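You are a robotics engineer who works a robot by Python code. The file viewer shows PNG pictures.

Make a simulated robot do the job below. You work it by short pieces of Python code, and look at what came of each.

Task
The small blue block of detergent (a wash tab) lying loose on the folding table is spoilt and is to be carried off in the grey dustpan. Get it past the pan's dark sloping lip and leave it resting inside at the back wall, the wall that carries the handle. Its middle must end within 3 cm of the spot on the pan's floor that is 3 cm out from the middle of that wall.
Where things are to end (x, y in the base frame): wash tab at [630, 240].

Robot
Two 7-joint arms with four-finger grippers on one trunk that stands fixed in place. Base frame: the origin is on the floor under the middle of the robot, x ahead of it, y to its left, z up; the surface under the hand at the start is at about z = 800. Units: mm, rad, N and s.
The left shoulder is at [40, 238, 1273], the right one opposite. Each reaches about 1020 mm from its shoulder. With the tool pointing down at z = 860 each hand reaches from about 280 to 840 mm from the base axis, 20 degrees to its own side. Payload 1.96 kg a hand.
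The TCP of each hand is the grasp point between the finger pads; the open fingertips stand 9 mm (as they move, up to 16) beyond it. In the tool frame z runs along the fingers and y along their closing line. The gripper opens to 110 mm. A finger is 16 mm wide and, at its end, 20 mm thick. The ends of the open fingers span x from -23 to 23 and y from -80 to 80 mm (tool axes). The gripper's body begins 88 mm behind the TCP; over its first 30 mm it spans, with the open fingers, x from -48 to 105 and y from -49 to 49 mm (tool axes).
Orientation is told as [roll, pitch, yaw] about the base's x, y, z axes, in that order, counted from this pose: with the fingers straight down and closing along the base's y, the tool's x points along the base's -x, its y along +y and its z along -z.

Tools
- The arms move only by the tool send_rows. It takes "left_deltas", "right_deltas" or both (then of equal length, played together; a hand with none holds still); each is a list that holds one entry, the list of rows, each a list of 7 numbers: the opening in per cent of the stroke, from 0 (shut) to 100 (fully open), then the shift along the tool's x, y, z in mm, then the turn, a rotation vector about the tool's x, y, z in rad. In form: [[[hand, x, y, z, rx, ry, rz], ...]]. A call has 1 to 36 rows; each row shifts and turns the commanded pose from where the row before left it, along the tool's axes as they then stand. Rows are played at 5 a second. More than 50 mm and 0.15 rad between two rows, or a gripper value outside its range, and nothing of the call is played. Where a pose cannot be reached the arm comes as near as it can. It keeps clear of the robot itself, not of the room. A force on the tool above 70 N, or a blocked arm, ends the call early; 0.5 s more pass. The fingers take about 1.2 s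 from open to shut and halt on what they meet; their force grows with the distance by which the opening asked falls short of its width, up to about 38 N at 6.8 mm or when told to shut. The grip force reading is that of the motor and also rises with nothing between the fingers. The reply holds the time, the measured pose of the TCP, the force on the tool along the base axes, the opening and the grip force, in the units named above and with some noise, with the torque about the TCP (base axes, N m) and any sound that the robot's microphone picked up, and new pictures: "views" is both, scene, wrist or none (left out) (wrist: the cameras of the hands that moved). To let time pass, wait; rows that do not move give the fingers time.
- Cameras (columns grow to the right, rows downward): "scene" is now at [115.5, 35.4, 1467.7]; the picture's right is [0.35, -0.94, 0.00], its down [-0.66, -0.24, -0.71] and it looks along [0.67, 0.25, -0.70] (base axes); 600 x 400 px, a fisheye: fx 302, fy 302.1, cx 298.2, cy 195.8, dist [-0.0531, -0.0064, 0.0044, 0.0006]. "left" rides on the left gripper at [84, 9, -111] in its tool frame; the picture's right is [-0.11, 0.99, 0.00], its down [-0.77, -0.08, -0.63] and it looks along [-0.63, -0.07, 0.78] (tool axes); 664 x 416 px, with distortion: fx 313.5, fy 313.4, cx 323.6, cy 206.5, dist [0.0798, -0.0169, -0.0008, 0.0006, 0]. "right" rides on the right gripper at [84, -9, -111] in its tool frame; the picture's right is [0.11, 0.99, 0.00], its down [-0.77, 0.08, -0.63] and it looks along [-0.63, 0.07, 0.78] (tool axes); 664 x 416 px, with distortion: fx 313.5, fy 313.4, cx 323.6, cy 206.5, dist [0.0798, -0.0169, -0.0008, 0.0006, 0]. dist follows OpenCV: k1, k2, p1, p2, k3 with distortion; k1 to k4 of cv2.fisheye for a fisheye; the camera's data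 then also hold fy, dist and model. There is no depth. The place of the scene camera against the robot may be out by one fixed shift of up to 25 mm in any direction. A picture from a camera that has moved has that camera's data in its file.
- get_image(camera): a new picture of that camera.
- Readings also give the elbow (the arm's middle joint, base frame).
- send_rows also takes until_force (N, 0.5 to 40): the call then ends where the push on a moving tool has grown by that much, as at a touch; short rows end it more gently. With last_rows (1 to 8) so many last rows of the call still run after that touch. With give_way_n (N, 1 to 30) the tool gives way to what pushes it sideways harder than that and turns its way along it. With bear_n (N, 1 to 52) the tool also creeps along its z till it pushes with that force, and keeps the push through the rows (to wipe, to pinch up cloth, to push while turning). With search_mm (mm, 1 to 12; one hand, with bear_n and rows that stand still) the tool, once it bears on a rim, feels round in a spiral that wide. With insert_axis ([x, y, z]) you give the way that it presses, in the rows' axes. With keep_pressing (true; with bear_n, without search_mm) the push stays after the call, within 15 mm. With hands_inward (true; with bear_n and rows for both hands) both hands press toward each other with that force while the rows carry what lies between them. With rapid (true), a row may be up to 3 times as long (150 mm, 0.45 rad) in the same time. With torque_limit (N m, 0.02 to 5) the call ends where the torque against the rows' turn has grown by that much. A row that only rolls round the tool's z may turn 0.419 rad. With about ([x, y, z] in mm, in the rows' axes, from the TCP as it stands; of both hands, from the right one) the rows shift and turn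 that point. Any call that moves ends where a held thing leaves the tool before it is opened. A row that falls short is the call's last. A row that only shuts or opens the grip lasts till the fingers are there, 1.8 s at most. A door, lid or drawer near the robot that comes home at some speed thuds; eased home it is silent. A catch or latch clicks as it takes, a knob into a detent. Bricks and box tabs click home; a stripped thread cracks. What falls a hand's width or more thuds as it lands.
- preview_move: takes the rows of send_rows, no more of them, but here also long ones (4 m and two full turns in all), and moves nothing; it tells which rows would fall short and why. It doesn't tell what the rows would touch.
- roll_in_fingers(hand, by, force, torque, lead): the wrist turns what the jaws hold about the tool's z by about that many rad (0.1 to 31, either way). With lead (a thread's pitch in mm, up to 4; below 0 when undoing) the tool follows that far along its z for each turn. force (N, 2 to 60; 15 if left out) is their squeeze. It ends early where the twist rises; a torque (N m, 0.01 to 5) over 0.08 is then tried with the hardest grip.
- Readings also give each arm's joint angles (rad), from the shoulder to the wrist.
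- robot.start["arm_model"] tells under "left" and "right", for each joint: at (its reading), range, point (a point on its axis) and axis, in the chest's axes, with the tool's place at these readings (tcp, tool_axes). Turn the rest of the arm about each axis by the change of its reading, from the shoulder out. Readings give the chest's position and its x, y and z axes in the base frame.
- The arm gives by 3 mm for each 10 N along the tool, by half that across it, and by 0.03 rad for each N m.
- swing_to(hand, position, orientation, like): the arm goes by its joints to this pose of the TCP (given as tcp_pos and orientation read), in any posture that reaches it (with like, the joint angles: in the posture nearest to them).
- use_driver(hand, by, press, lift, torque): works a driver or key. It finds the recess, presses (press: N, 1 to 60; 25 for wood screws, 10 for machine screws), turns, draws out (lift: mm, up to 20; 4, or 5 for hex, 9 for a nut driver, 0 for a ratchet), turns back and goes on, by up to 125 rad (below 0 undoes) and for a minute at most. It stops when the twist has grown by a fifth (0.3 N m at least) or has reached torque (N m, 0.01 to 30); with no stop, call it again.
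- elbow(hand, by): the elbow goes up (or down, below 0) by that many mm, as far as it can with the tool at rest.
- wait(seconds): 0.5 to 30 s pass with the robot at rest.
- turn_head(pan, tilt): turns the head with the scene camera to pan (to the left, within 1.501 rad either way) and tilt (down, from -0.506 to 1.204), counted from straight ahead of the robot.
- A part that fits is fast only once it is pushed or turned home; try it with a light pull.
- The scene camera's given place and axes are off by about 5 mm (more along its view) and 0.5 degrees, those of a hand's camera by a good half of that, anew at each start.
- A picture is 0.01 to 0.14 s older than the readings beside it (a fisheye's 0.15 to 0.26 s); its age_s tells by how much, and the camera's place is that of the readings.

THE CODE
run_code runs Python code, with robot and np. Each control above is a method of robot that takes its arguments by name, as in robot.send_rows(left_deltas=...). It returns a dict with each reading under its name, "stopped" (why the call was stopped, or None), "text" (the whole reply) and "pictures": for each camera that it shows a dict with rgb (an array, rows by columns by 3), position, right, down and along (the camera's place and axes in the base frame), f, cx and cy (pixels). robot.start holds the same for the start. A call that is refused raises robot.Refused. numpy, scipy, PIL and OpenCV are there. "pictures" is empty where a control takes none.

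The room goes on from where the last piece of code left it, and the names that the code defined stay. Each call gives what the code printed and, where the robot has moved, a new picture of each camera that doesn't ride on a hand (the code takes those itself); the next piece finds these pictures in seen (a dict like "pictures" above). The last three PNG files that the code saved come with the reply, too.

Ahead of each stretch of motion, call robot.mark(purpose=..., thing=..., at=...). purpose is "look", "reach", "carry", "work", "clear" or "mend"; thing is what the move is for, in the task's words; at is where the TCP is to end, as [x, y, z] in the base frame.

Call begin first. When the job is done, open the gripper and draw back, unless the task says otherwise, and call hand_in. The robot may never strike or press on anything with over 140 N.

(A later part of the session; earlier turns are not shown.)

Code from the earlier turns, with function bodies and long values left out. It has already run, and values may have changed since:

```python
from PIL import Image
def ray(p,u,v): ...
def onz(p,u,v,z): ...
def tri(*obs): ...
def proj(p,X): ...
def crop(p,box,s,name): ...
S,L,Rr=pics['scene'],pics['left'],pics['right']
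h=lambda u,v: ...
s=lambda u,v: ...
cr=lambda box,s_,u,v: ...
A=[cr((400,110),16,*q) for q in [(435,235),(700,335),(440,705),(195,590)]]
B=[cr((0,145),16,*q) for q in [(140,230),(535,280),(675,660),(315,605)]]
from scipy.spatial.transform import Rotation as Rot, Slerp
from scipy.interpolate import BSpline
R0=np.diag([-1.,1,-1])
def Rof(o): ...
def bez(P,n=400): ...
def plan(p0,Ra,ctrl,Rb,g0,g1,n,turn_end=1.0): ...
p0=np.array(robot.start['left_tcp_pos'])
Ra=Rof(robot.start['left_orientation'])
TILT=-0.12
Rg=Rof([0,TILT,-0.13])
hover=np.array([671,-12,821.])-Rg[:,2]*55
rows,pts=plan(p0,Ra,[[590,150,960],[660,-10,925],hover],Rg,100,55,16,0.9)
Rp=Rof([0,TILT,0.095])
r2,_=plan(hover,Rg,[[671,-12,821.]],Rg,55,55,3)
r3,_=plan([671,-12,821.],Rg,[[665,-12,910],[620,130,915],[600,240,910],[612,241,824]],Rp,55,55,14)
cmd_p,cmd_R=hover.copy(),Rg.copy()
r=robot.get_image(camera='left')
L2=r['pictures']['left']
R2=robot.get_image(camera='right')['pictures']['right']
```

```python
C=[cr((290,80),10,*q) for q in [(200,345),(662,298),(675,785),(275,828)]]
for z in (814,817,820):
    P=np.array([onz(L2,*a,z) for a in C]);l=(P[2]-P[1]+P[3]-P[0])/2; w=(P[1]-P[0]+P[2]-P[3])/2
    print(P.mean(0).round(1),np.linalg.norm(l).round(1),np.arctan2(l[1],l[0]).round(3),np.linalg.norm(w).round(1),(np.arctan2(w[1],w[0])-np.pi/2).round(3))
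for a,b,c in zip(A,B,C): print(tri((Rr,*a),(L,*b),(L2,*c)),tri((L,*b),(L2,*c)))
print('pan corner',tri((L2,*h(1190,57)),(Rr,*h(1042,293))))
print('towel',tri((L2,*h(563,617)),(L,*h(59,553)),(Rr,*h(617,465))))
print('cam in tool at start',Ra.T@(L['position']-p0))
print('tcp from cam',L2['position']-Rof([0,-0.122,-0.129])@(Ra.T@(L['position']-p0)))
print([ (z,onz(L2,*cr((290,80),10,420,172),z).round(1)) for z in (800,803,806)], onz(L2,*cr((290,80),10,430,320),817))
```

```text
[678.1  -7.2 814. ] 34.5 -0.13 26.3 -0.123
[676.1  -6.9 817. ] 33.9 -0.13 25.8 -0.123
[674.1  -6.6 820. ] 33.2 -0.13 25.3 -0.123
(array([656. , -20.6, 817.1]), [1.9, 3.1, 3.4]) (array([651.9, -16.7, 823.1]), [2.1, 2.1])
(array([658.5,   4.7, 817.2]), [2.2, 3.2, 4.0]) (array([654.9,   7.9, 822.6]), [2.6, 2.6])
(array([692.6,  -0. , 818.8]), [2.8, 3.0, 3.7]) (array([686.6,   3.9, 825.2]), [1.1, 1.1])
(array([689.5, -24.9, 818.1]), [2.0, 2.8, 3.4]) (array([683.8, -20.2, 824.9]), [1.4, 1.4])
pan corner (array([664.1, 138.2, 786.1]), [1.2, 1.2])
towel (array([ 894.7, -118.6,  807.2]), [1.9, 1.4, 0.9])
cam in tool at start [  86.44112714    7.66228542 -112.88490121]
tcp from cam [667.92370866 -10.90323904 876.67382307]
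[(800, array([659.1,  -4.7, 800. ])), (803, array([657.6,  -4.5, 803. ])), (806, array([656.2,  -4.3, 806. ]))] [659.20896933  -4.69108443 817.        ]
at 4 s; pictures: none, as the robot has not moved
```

```python
print(r.keys())
Rm=Rof([0,-0.122,-0.129])
print([ (Rm.T@L2[k]).round(4) for k in ('right','down','along')],[ (Ra.T@L[k]).round(4) for k in ('right','down','along')])
T=dict(L2);T['position']=np.array([84,9,-111.])
for k in ('right','down','along'): T[k]=Rm.T@L2[k]
for q in [(509,318),(797,288),(539,422),(791,395),(450,275),(850,234),(512,389),(812,363)]:
    print(q,[onz(T,*h(*q),z).round(1) for z in (9,15)])
M=dict(L2);M['position']=np.array([664.1,-14.1,876.4])+Rm@T['position']
for z in (815,818,821):
    c=np.mean([onz(M,*a,z) for a in C],0);print(c.round(1),(Rm.T@(c-[664.1,-14.1,876.4])).round(1))
for a,b,c in zip(A,B,C): print(tri((Rr,*a),(L,*b),(M,*c)))
for i in range(3): print(robot.get_image(camera='left')['pictures']['left']['position'])
```

```text
dict_keys(['stopped', 'text', 'taken', 'pictures'])
[array([-0.1068,  0.9942,  0.001 ]), array([-0.7737, -0.0825, -0.628 ]), array([-0.6244, -0.0678,  0.7782])] [array([-0.1069,  0.9943,  0.0032]), array([-0.7725, -0.0811, -0.63  ]), array([-0.6261, -0.0699,  0.7767])]
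(509, 318) [array([ 17.5, -28.7,   9. ]), array([ 14.2, -30.5,  15. ])]
(797, 288) [array([18.1, 33.4,  9. ]), array([14.8, 34.6, 15. ])]
(539, 422) [array([-12.1, -28.6,   9. ]), array([-16.9, -30.4,  15. ])]
(791, 395) [array([-10.3,  33.2,   9. ]), array([-15. ,  34.4,  15. ])]
(450, 275) [array([ 28.6, -38.2,   9. ]), array([ 25.9, -40.5,  15. ])]
(850, 234) [array([28.7, 43.1,  9. ]), array([26. , 44.8, 15. ])]
(512, 389) [array([ -1.4, -32.7,   9. ]), array([ -5.7, -34.8,  15. ])]
(812, 363) [array([-1.5, 37.6,  9. ]), array([-5.8, 39.1, 15. ])]
[675.2  -9.2 815. ] [-2.8  6.3 62.2]
[673.2  -8.9 818. ] [-1.2  6.4 59. ]
[671.3  -8.6 821. ] [ 0.4  6.4 55.8]
(array([655.5, -21.4, 816.8]), [1.8, 2.2, 1.9])
(array([658.1,   3.8, 816.7]), [1.6, 2.4, 2.3])
(array([692.3,  -0.9, 818.1]), [2.7, 2.2, 2.6])
(array([689. , -25.8, 817.6]), [1.8, 1.9, 2.1])
[570.2   9.5 978.2]
[570.2   9.5 978.2]
[570.2   9.5 978.2]
at 4 s; pictures: none, as the robot has not moved
```

```python
grasp=cmd_p+Rg@np.array([0,4,55.5])
rows,pts=plan(cmd_p,Rg,[grasp],Rg,55,40,7)
rows+=[[19,0,0,0,0,0,0],[19,0,0,0,0,0,0]]
robot.mark(purpose="reach",thing="wash tab",at=grasp.round().tolist())
r=robot.send_rows(left_deltas=[rows],views="wrist")
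cmd_p=grasp
print(grasp,r['text'])
L3=r['pictures']['left']
Image.fromarray(L3['rgb']).resize((1328,832),Image.BICUBIC).save('left.png')
crop(robot.get_image(camera='right')['pictures']['right'],(370,90,490,210),8,'b.png')
```

```text
[671.5778876   -8.04151182 820.50359568] time_s: 6.8
left_tcp_pos: [671.9, -10.5, 823.0]
left_orientation: [0.0, -0.122, -0.13]
left_ft_force: [-0.4, 0.2, 1.2]
left_mean force: [-0.06, 0.16, 0.83]
left_ft_torque: [0.02, -0.02, -0.01]
left_width: 25.2
left_grip_force: 16.4
left_joint angles: [1.018, 0.115, -1.19, 1.196, 1.457, -1.868, 1.421]
left_elbow: [423.0, 257.5, 1053.6]
right_tcp_pos: [607.2, -175.1, 1090.7]
right_orientation: [0.001, -0.003, 0.174]
right_ft_force: [0.0, 0.3, 0.1]
right_mean force: [0.01, 0.14, -0.08]
right_ft_torque: [0.03, 0.0, 0.02]
right_width: 109.9
right_grip_force: 0.0
right_joint angles: [1.524, 0.6, -1.375, 1.703, 2.309, -2.166, 1.679]
right_elbow: [421.9, -463.6, 1258.1]
left joints allow a turn about the tool's z of: [4.363, -1.571]
chest position: [-0.4, -0.9, 1273.1]
chest axes: [[1.0, 0.0, 0.0], [0.0, 1.0, 0.0], [0.0, 0.0, 1.0]]
head pan, tilt: [0.354, 0.78]
at 7 s; pictures: scene, left.png, b.png
```

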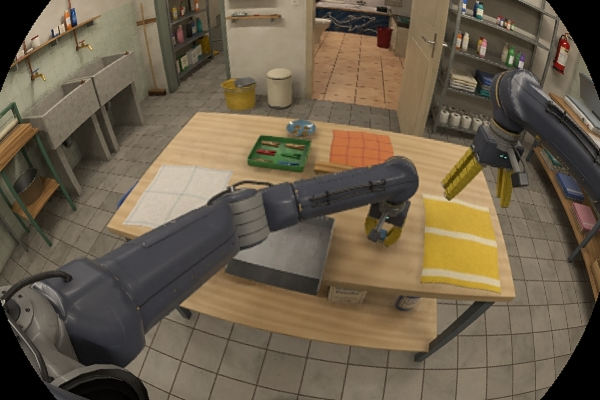

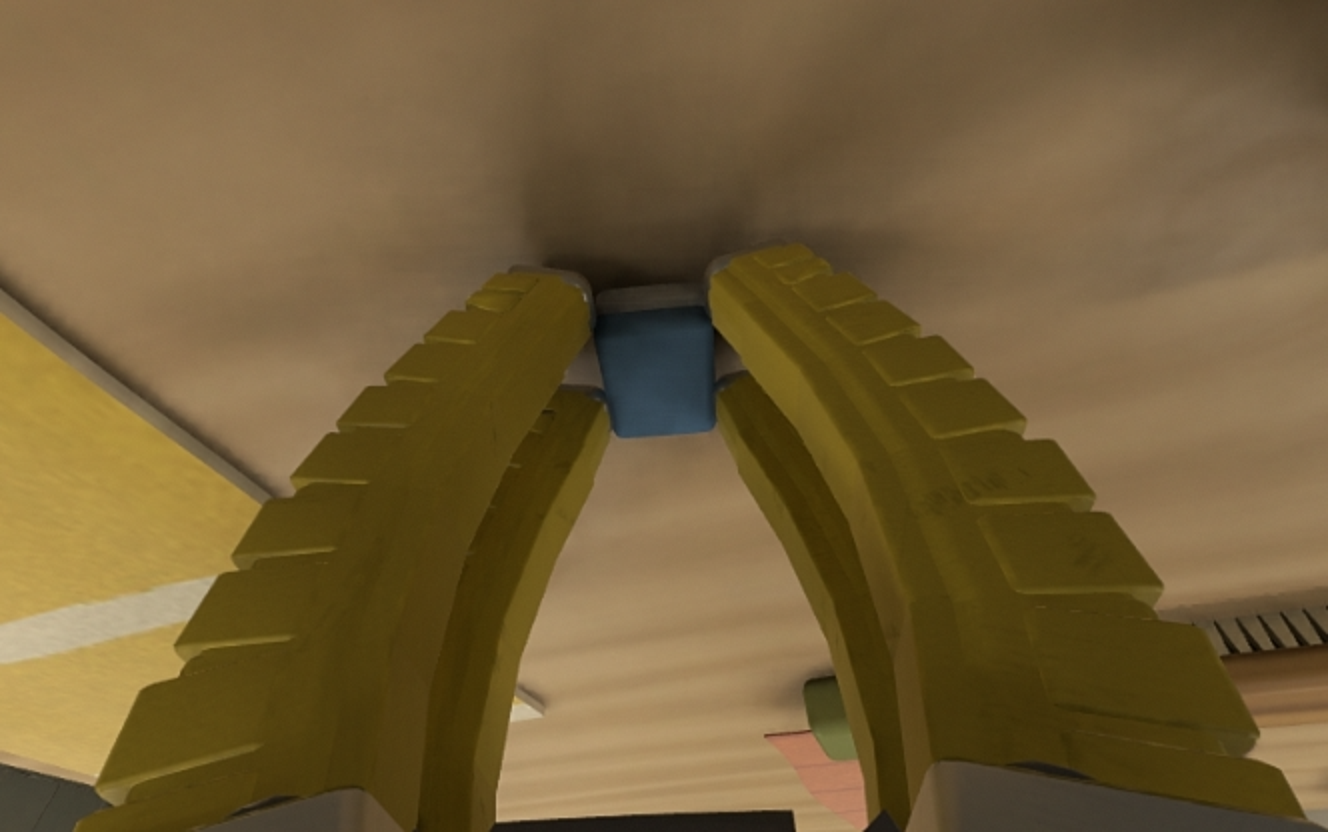

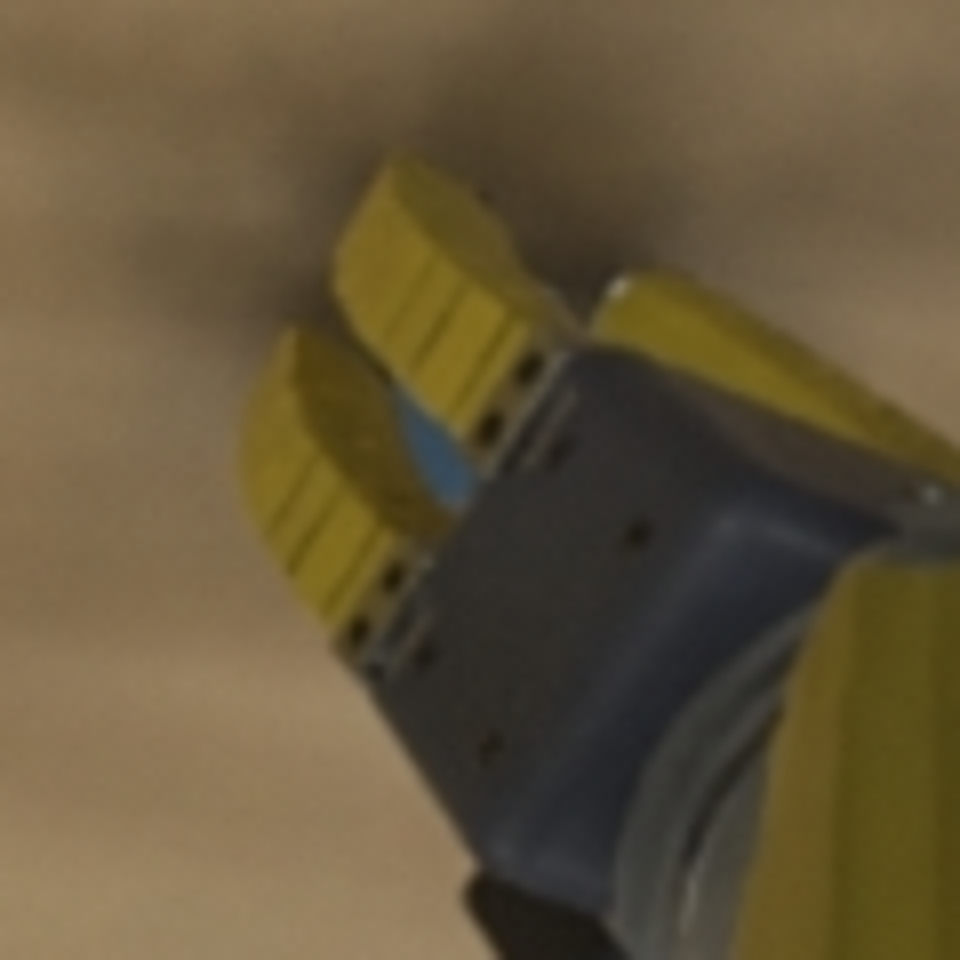

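```python
Rp=Rof([0,TILT,0.095])
place=np.array([611,241,825.])
over=place-Rp[:,2]*50+np.array([-3,0,0])
rows,pts=plan(cmd_p,Rg,[[667,-7,880],[650,40,925],[610,200,925],[599,240,905],over],Rp,19,19,17,0.9)
print(pts.round())
robot.mark(purpose="carry",thing="wash tab",at=place.tolist())
r=robot.send_rows(left_deltas=[rows],views="wrist")
print(over,r['text'])
cmd_p,cmd_R=over,Rp
L4=robot.get_image(camera='left')['pictures']['left'];r4=r
Image.fromarray(L4['rgb']).resize((1328,832),Image.BICUBIC).save('left.png')
R4=robot.get_image(camera='right')['pictures']['right']
crop(R4,(464,0,664,270),4,'b.png')
```

```text
[[671.  -8. 824.]
 [670.  -7. 834.]
 [669.  -5. 848.]
 [666.  -0. 867.]
 [661.  11. 887.]
 [655.  30. 904.]
 [647.  56. 914.]
 [640.  84. 920.]
 [632. 113. 923.]
 [625. 142. 923.]
 [618. 169. 922.]
 [611. 194. 918.]
 [605. 216. 912.]
 [602. 232. 901.]
 [601. 239. 888.]
 [602. 240. 878.]
 [602. 240. 875.]]
[602.04137939 240.43222195 874.64043179] time_s: 8.6
left_tcp_pos: [647.2, 49.1, 915.0]
left_orientation: [-0.007, -0.12, -0.04]
left_ft_force: [0.4, -1.0, -0.1]
left_ft_torque: [0.02, 0.01, 0.0]
left_width: 20.8
left_grip_force: 4.2
left_joint angles: [1.107, 0.291, -1.183, 1.501, 1.714, -2.089, 1.731]
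left_elbow: [434.1, 336.6, 1090.8]
right_tcp_pos: [607.2, -175.4, 1090.6]
right_orientation: [0.001, -0.003, 0.174]
right_ft_force: [0.6, 0.0, 1.1]
right_ft_torque: [0.0, -0.01, 0.0]
right_width: 109.9
right_grip_force: 0.0
right_joint angles: [1.524, 0.6, -1.375, 1.703, 2.309, -2.166, 1.677]
right_elbow: [421.9, -463.6, 1258.1]
left joints allow a turn about the tool's z of: [4.712, -1.222]
chest position: [-0.3, -1.1, 1273.1]
chest axes: [[1.0, -0.0002, 0.0], [0.0002, 1.0, 0.0001], [0.0, -0.0001, 1.0]]
head pan, tilt: [0.354, 0.78]
stopped in row 7 (left hand): the held thing left the tool; the commanded pose is now the measured one
at 9 s; pictures: scene, left.png, b.png
```

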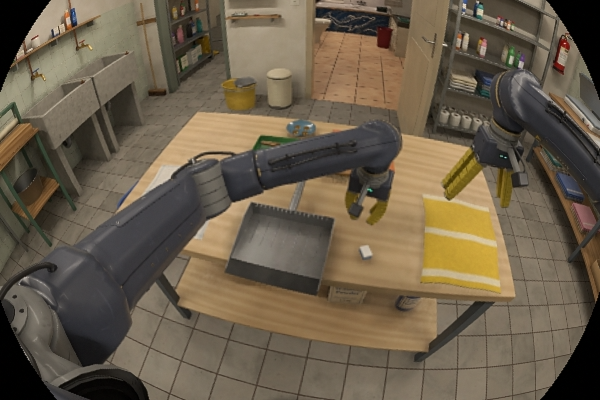

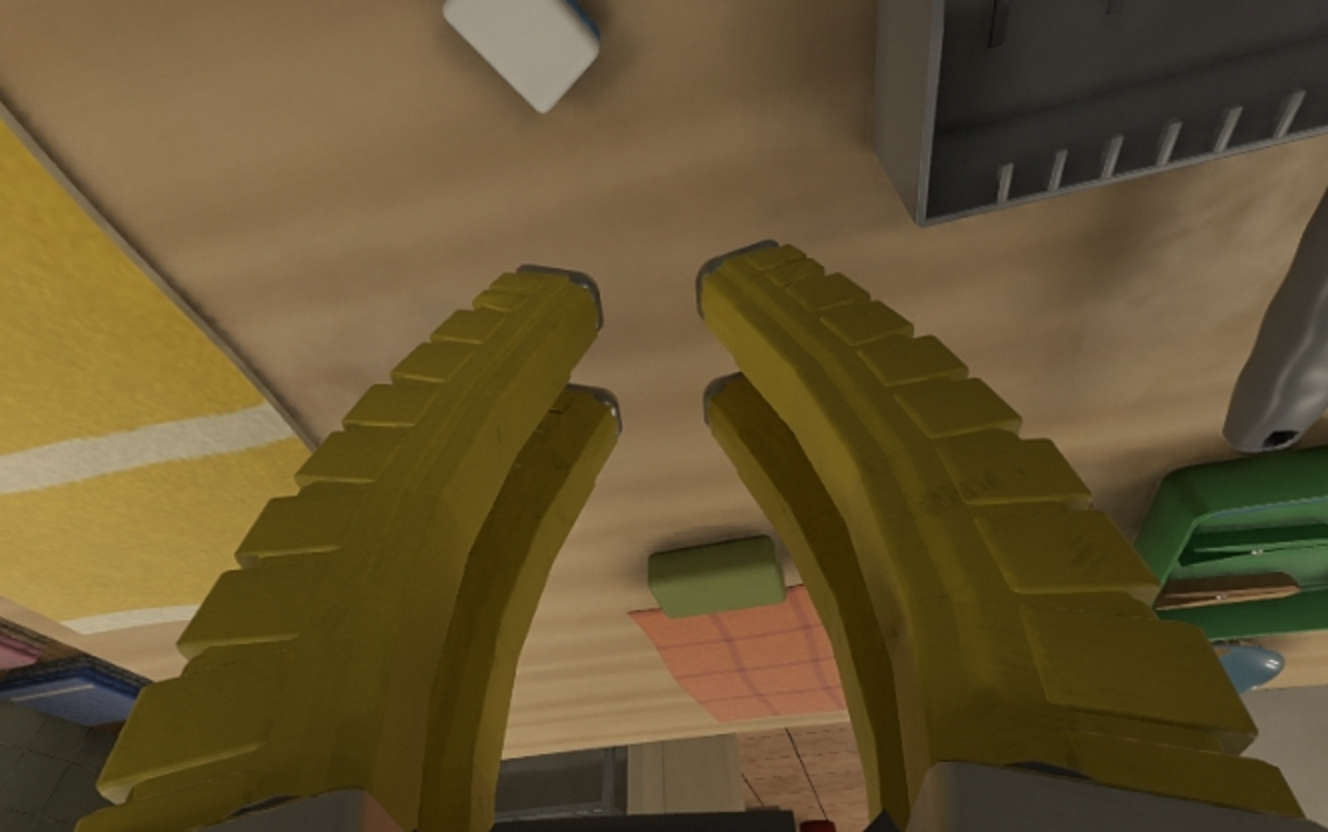

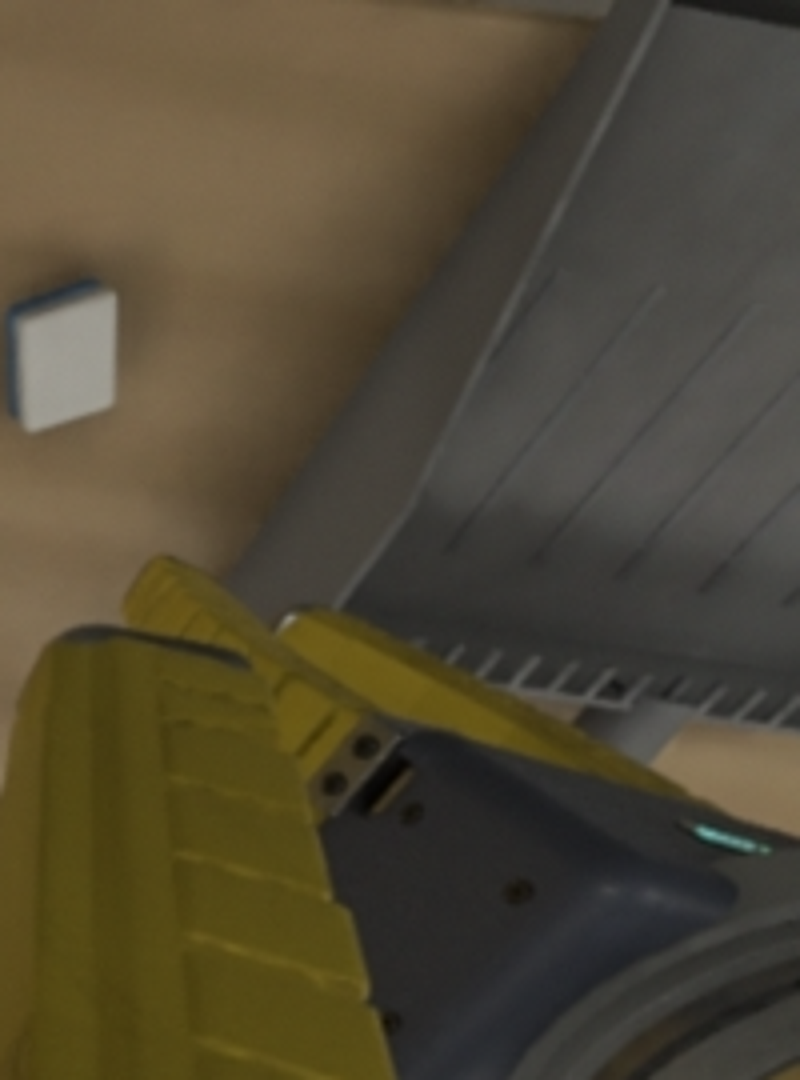

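```python
S4=robot.get_image(camera='scene')['pictures']['scene']
crop(S4,(348,237,383,267),28,'c.png')
crop(R4,(455,62,505,116),18,'b.png')
crop(L4,(210,0,320,70),10,'a.png')
print(tri((L4,*h(543,114)),(R4,*cr((464,0),4,26,434))),tri((L4,*h(602,46)),(R4,*cr((464,0),4,117,404))),tri((L4,*h(441,14)),(R4,*cr((464,0),4,14,318))))
print('pan top corner',tri((L4,*h(922,224)),(Rr,*h(1081,328))),'bottom',tri((L4,*h(875,150)),(Rr,*h(1042,293))))
G=[h(*q) for q in [(597,335),(714,323),(716,430),(613,438)]]
for z in (2,5,8,11):
    P=np.array([onz(T,*a,z+dz) for a,dz in zip(G,(-2,-2,2,2))]);print(z,P.round(1).tolist())
for q in [(603,310),(697,295),(621,415),(704,408)]:
    print(q,[onz(T,*h(*q),z).round(1) for z in (0,5,10,15)])
```

```text
(array([623.8,  20.1, 813.6]), [1.4, 1.4]) (array([608.8,  41.5, 813. ]), [1.4, 1.4]) (array([595.4,  -1.4, 810.6]), [0.9, 0.9])
pan top corner (array([658.3, 128.1, 845.5]), [0.3, 0.3]) bottom (array([658.2, 126.6, 797.7]), [1.2, 1.2])
2 [[16.7, -8.8, 0.0], [17.0, 15.3, 0.0], [-15.1, 14.8, 4.0], [-15.0, -10.2, 4.0]]
5 [[14.9, -9.3, 3.0], [15.2, 15.4, 3.0], [-17.7, 14.9, 7.0], [-17.6, -10.7, 7.0]]
8 [[13.1, -9.8, 6.0], [13.4, 15.6, 6.0], [-20.3, 15.1, 10.0], [-20.2, -11.2, 10.0]]
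11 [[11.3, -10.3, 9.0], [11.6, 15.8, 9.0], [-22.8, 15.2, 13.0], [-22.7, -11.7, 13.0]]
(603, 310) [array([22.4, -6.7,  0. ]), array([19.6, -7.4,  5. ]), array([16.8, -8.1, 10. ]), array([14. , -8.8, 15. ])]
(697, 295) [array([23.7, 12.2,  0. ]), array([21. , 12.3,  5. ]), array([18.3, 12.5, 10. ]), array([15.6, 12.6, 15. ])]
(621, 415) [array([-4.9, -6.8, -0. ]), array([-8.9, -7.5,  5. ]), array([-12.9,  -8.2,  10. ]), array([-16.9,  -8.9,  15. ])]
(704, 408) [array([-4.8, 12.1,  0. ]), array([-8.8, 12.3,  5. ]), array([-12.8,  12.4,  10. ]), array([-16.8,  12.6,  15. ])]
at 9 s; pictures: c.png, b.png, a.png
```

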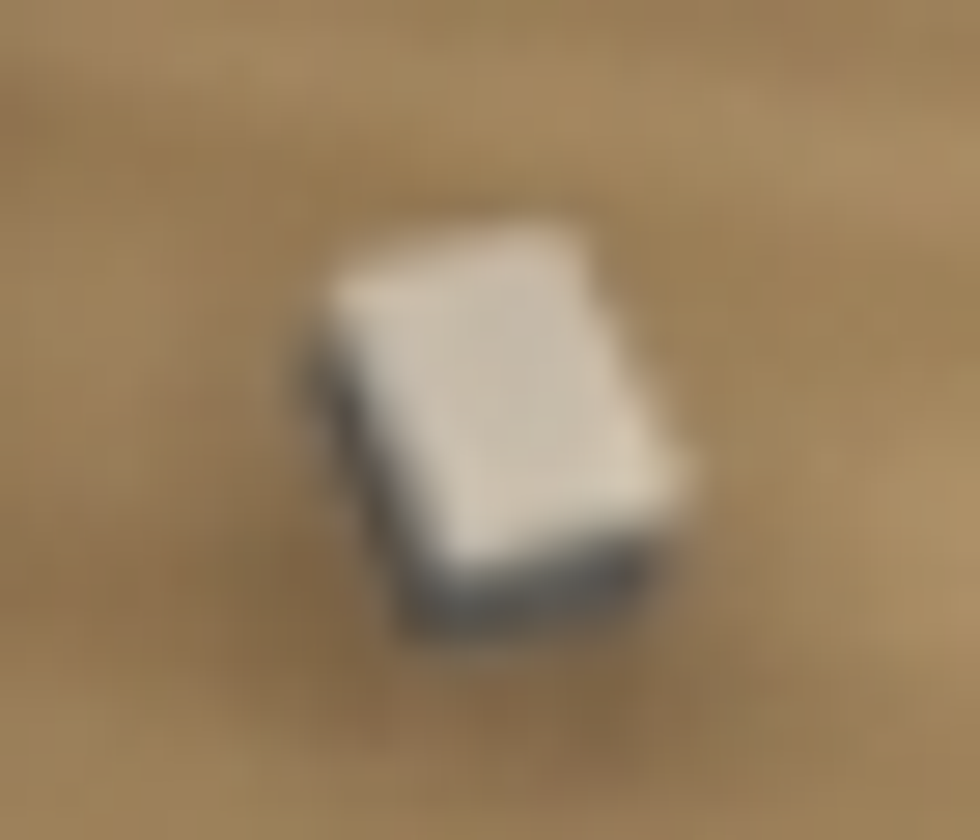

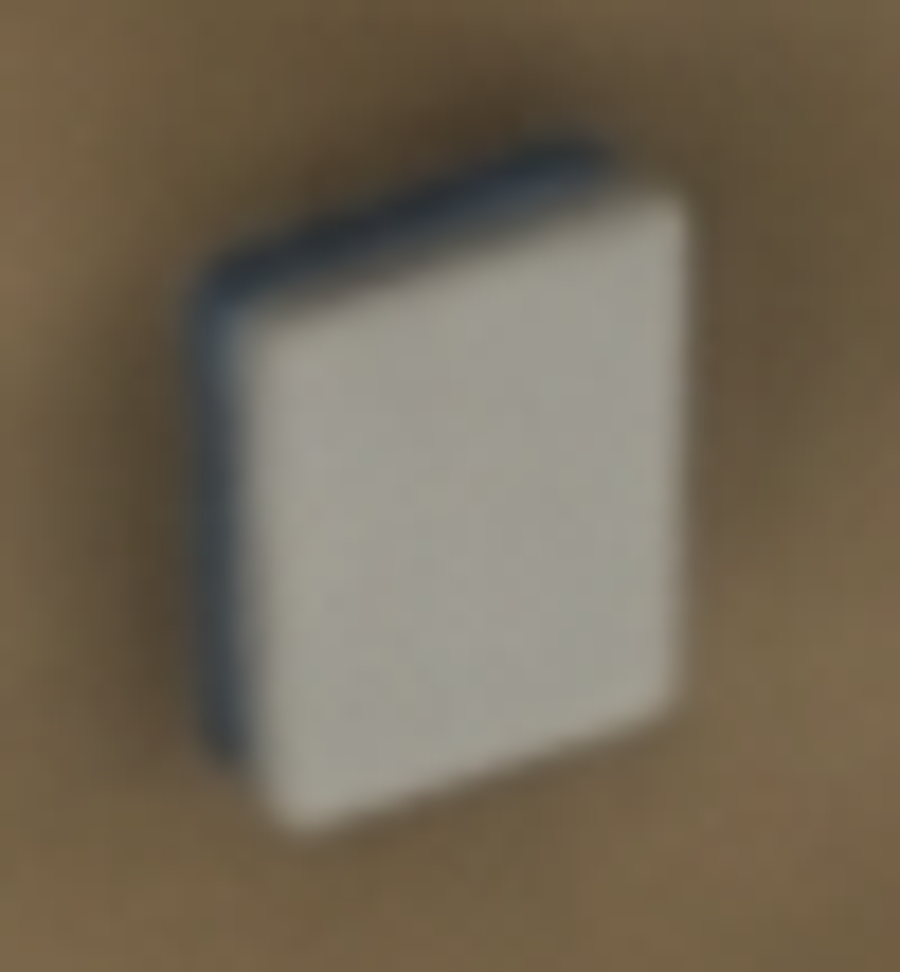

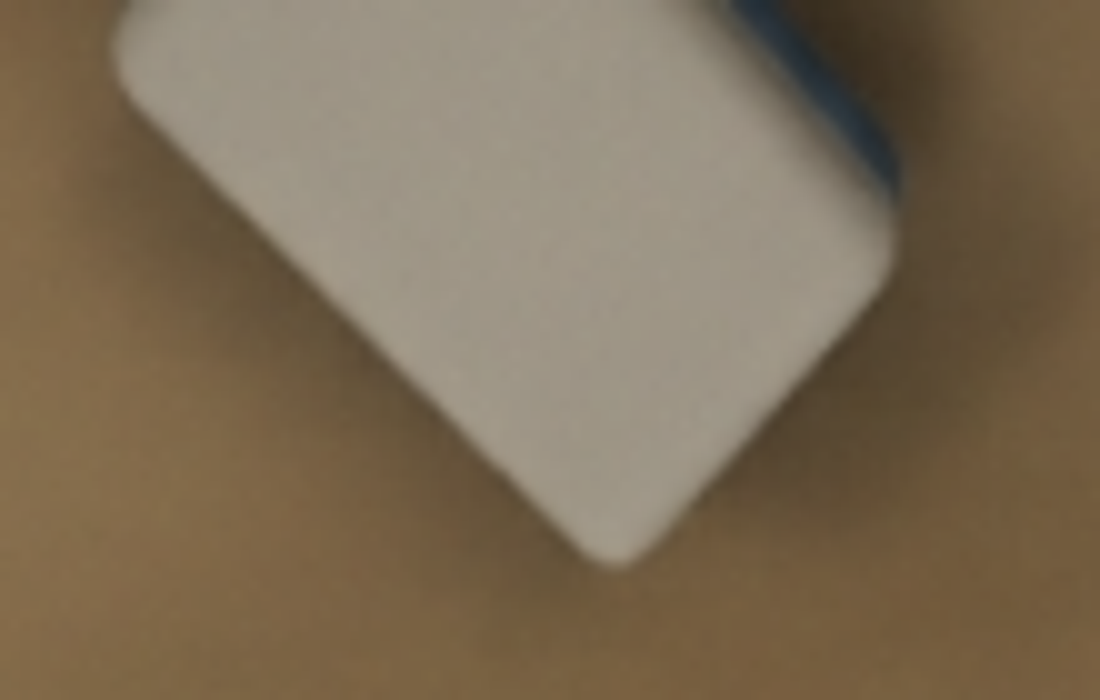

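```python
Q=[cr((455,62),18,*q) for q in [(238,330),(695,175),(680,715),(272,848)]]
P=np.array([onz(R4,*a,814) for a in Q]);l=(P[2]-P[1]+P[3]-P[0])/2; w=(P[1]-P[0]+P[2]-P[3])/2
print(P.mean(0).round(1),np.linalg.norm(l).round(1),np.arctan2(l[1],l[0]).round(3),np.linalg.norm(w).round(1),(np.arctan2(w[1],w[0])-np.pi/2).round(3))
P2=np.array([onz(L4,*cr((210,0),10,*q),814) for q in [(95,65),(615,590),(915,255)]])
l2=P2[1]-P2[0];w2=P2[2]-P2[1]
print((P2[0]+P2[2])/2,np.linalg.norm(l2),np.arctan2(l2[1],l2[0]),np.linalg.norm(w2),np.arctan2(w2[1],w2[0])-np.pi/2)
yaw=float(np.arctan2(l2[1],l2[0]));c=(P2[0]+P2[2])/2
assert abs(yaw-0.64)<0.1 and np.linalg.norm(c[:2]-[602,20])<6
cmd_p=np.array(r4['left_tcp_pos']);cmd_R=Rof(r4['left_orientation'])
Rg=Rof([0,0,yaw]);hover=np.array([c[0],c[1],848.])
rows,pts=plan(cmd_p,cmd_R,[[c[0]+5,c[1]+3,895],hover],Rg,19,45,10,0.95)
robot.mark(purpose="mend",thing="wash tab",at=[round(c[0]),round(c[1]),814])
r=robot.send_rows(left_deltas=[rows],views="wrist");r5=r
print(hover,r['text'])
cmd_p,cmd_R=hover,Rg
L5=robot.get_image(camera='left')['pictures']['left']
Image.fromarray(L5['rgb']).resize((1328,832),Image.BICUBIC).save('left.png')
crop(L5,(260,100,400,230),8,'a.png')
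```

```text
[603.4  19.9 814. ] 36.6 0.617 26.5 0.616
[600.79756604  20.28159551 814.        ] 36.20668930237087 0.6029135685701609 26.400780668040998 0.602339472535812
[600.79756604  20.28159551 848.        ] time_s: 10.8
left_tcp_pos: [602.1, 20.5, 847.8]
left_orientation: [-0.002, 0.002, 0.604]
left_ft_force: [0.1, -0.5, -0.7]
left_ft_torque: [0.0, 0.02, 0.04]
left_width: 50.4
left_grip_force: 3.3
left_joint angles: [1.052, 0.246, -1.278, 1.456, 1.728, -2.021, 2.391]
left_elbow: [424.6, 315.6, 1065.8]
right_tcp_pos: [607.2, -175.2, 1090.7]
right_orientation: [0.001, -0.003, 0.174]
right_ft_force: [1.0, 1.1, -0.6]
right_ft_torque: [0.03, 0.02, -0.04]
right_width: 109.9
right_grip_force: 0.1
right_joint angles: [1.524, 0.6, -1.377, 1.703, 2.309, -2.166, 1.677]
right_elbow: [421.9, -463.6, 1258.1]
left joints allow a turn about the tool's z of: [5.411, -0.524]
chest position: [-0.3, -1.0, 1273.1]
chest axes: [[1.0, 0.0, 0.0], [0.0, 1.0, 0.0001], [0.0, -0.0001, 1.0]]
head pan, tilt: [0.354, 0.78]
at 11 s; pictures: scene, left.png, a.png
```

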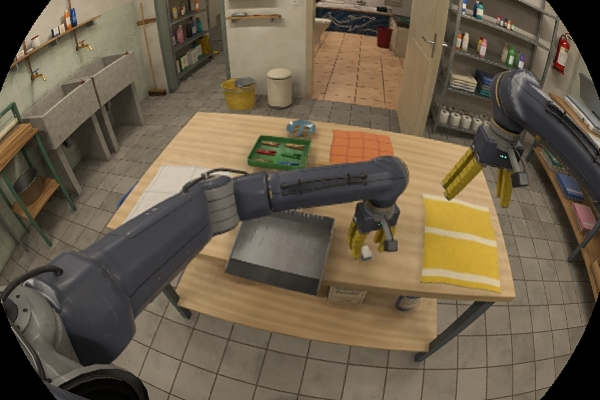

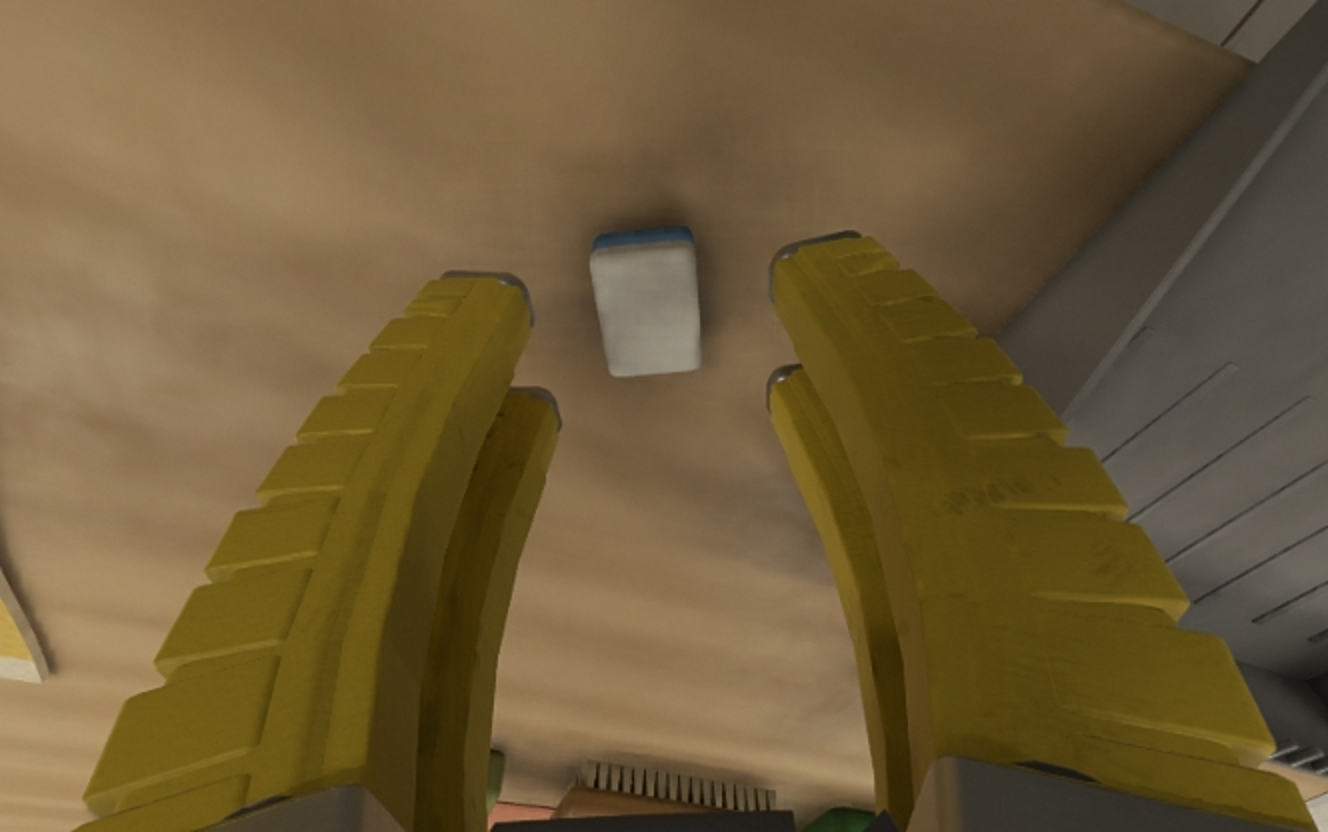

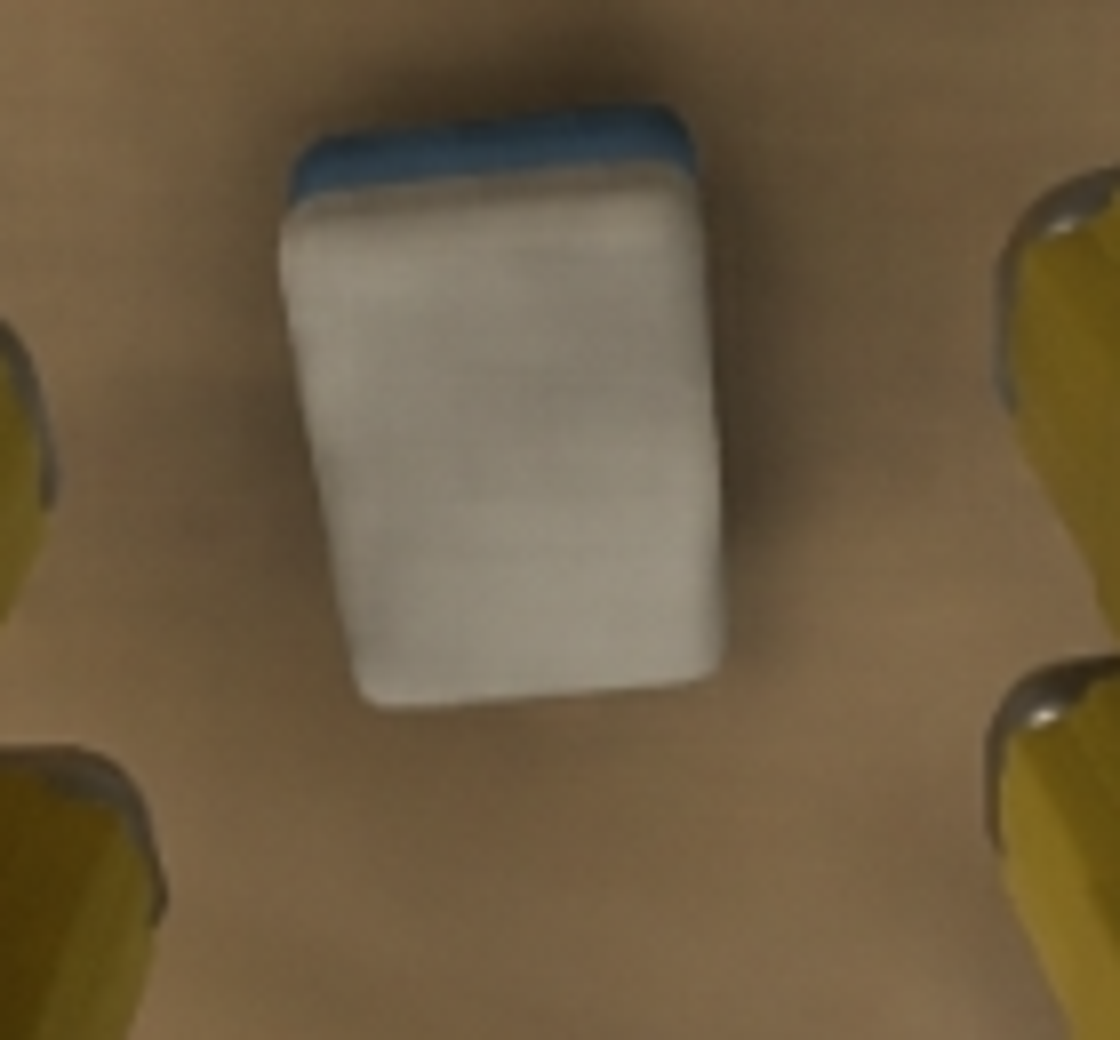

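```python
G=[cr((260,100),8,*q) for q in [(278,245),(700,200),(726,675),(365,714)]]
for z in (31,34,37):
    P=np.array([onz(T,*a,z) for a in G]);print(z,P.round(1).tolist(),P.mean(0).round(1))
for q in [(58,490),(995,380),(167,895),(985,820)]:
    print(q,[onz(T,*cr((260,100),8,*q),z).round(1) for z in (5,10)])
```

```text
31 [[18.8, -12.4, 31.0], [18.9, 13.2, 31.0], [-15.7, 12.9, 31.0], [-16.3, -12.2, 31.0]] [ 1.4  0.4 31. ]
34 [[17.4, -12.9, 34.0], [17.6, 13.2, 34.0], [-17.8, 13.0, 34.0], [-18.4, -12.6, 34.0]] [-0.3  0.2 34. ]
37 [[16.0, -13.3, 37.0], [16.2, 13.3, 37.0], [-19.9, 13.1, 37.0], [-20.5, -13.1, 37.0]] [-2.  0. 37.]
(58, 490) [array([ 18.2, -22.4,   5. ]), array([ 15.4, -23.7,  10. ])]
(995, 380) [array([19.4, 26.8,  5. ]), array([16.7, 27.6, 10. ])]
(167, 895) [array([ -9.9, -22.1,   5. ]), array([-14. , -23.4,  10. ])]
(985, 820) [array([-9.4, 26.7,  5. ]), array([-13.4,  27.5,  10. ])]
at 11 s; pictures: none, as the robot has not moved
```

```python
rows=[[45-1.6*(i+1),-0.2,-0.4,5,0,0,0] for i in range(5)]+[[37,0,0,4,0,0,0],[37,0,0,3,0,0,0]]+[[37,0,0,1.5,0,0,0]]*7
robot.mark(purpose="mend",thing="wash tab",at=[603,19,813])
r=robot.send_rows(left_deltas=[rows],until_force=3,views="wrist");r6=r
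print(r['text'])
L6=r['pictures']['left']
Image.fromarray(L6['rgb']).resize((1328,832),Image.BICUBIC).save('left.png')
```

```text
time_s: 13.0
left_tcp_pos: [603.1, 18.5, 815.4]
left_orientation: [-0.001, 0.002, 0.604]
left_ft_force: [0.4, 0.6, 1.2]
left_ft_torque: [-0.01, 0.01, 0.0]
left_width: 41.1
left_grip_force: 3.4
left_joint angles: [1.009, 0.229, -1.278, 1.4, 1.655, -1.967, 2.325]
left_elbow: [416.4, 308.7, 1049.6]
right_tcp_pos: [607.2, -175.1, 1090.7]
right_orientation: [0.001, -0.003, 0.174]
right_ft_force: [-0.4, -0.7, -0.4]
right_ft_torque: [0.0, -0.01, 0.02]
right_width: 109.9
right_grip_force: 0.1
right_joint angles: [1.524, 0.6, -1.377, 1.703, 2.309, -2.166, 1.677]
right_elbow: [421.9, -463.6, 1258.1]
left joints allow a turn about the tool's z of: [5.236, -0.698]
chest position: [-0.3, -0.9, 1273.1]
chest axes: [[1.0, 0.0, 0.0], [0.0, 1.0, 0.0], [0.0, 0.0, 1.0]]
head pan, tilt: [0.354, 0.78]
stopped in row 9 (left hand): the force on the tool changed by as much as was asked; the commanded pose now lies on the row's line, as far along as the tool got
at 13 s; pictures: scene, left.png
```

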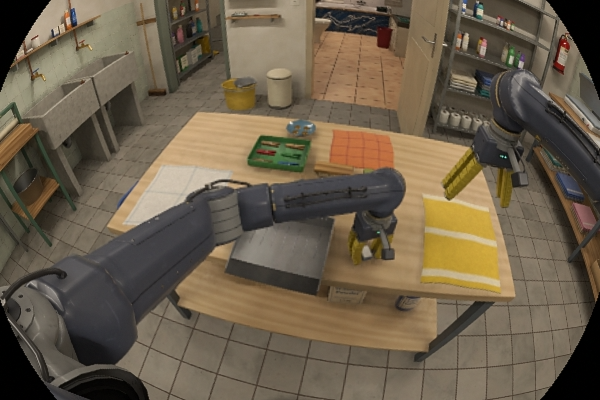

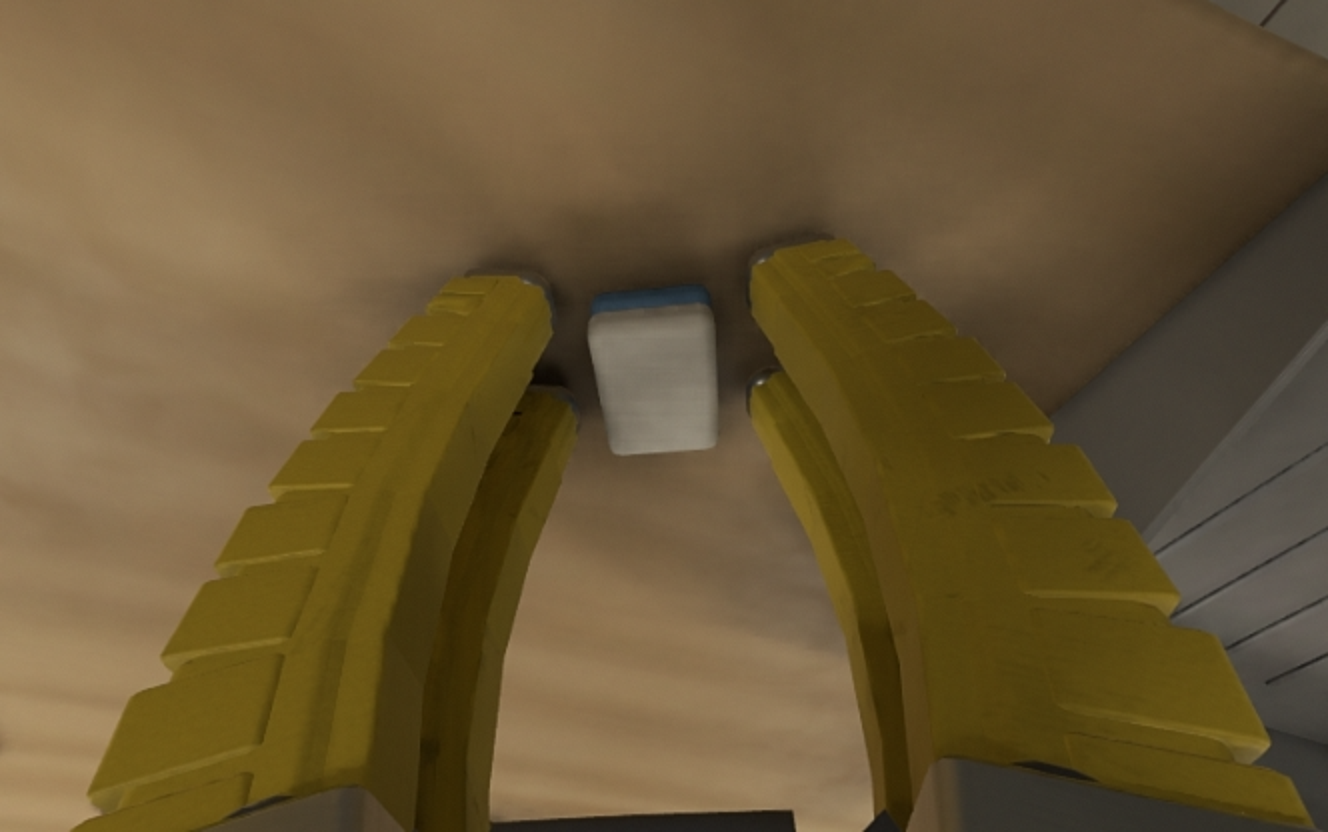

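```python
r=robot.send_rows(left_deltas=[[[17,0,0,0,0,0,0],[17,0,0,0,0,0,0]]],views="wrist");r7=r
print(r['text'])
L7=r['pictures']['left']
Image.fromarray(L7['rgb']).resize((1328,832),Image.BICUBIC).save('left.png')
crop(L7,(260,110,400,240),8,'a.png')
```

```text
time_s: 14.6
left_tcp_pos: [602.7, 18.3, 816.7]
left_orientation: [-0.001, 0.002, 0.604]
left_ft_force: [-0.4, -0.3, -0.4]
left_mean force: [0.15, -0.1, 0.53]
left_ft_torque: [-0.01, 0.02, 0.03]
left_width: 23.5
left_grip_force: 20.4
left_joint angles: [1.011, 0.229, -1.278, 1.401, 1.656, -1.969, 2.327]
left_elbow: [416.4, 308.7, 1049.6]
right_tcp_pos: [607.2, -175.1, 1090.7]
right_orientation: [0.001, -0.003, 0.174]
right_ft_force: [0.0, -0.1, -0.4]
right_mean force: [-0.05, 0.17, -0.12]
right_ft_torque: [0.02, -0.01, 0.05]
right_width: 109.9
right_grip_force: 0.0
right_joint angles: [1.524, 0.6, -1.377, 1.703, 2.309, -2.166, 1.677]
right_elbow: [421.9, -463.6, 1258.1]
left joints allow a turn about the tool's z of: [5.236, -0.698]
chest position: [-0.3, -0.9, 1273.1]
chest axes: [[1.0, 0.0, 0.0], [0.0, 1.0, 0.0], [0.0, 0.0, 1.0]]
head pan, tilt: [0.354, 0.78]
at 15 s; pictures: scene, left.png, a.png
```

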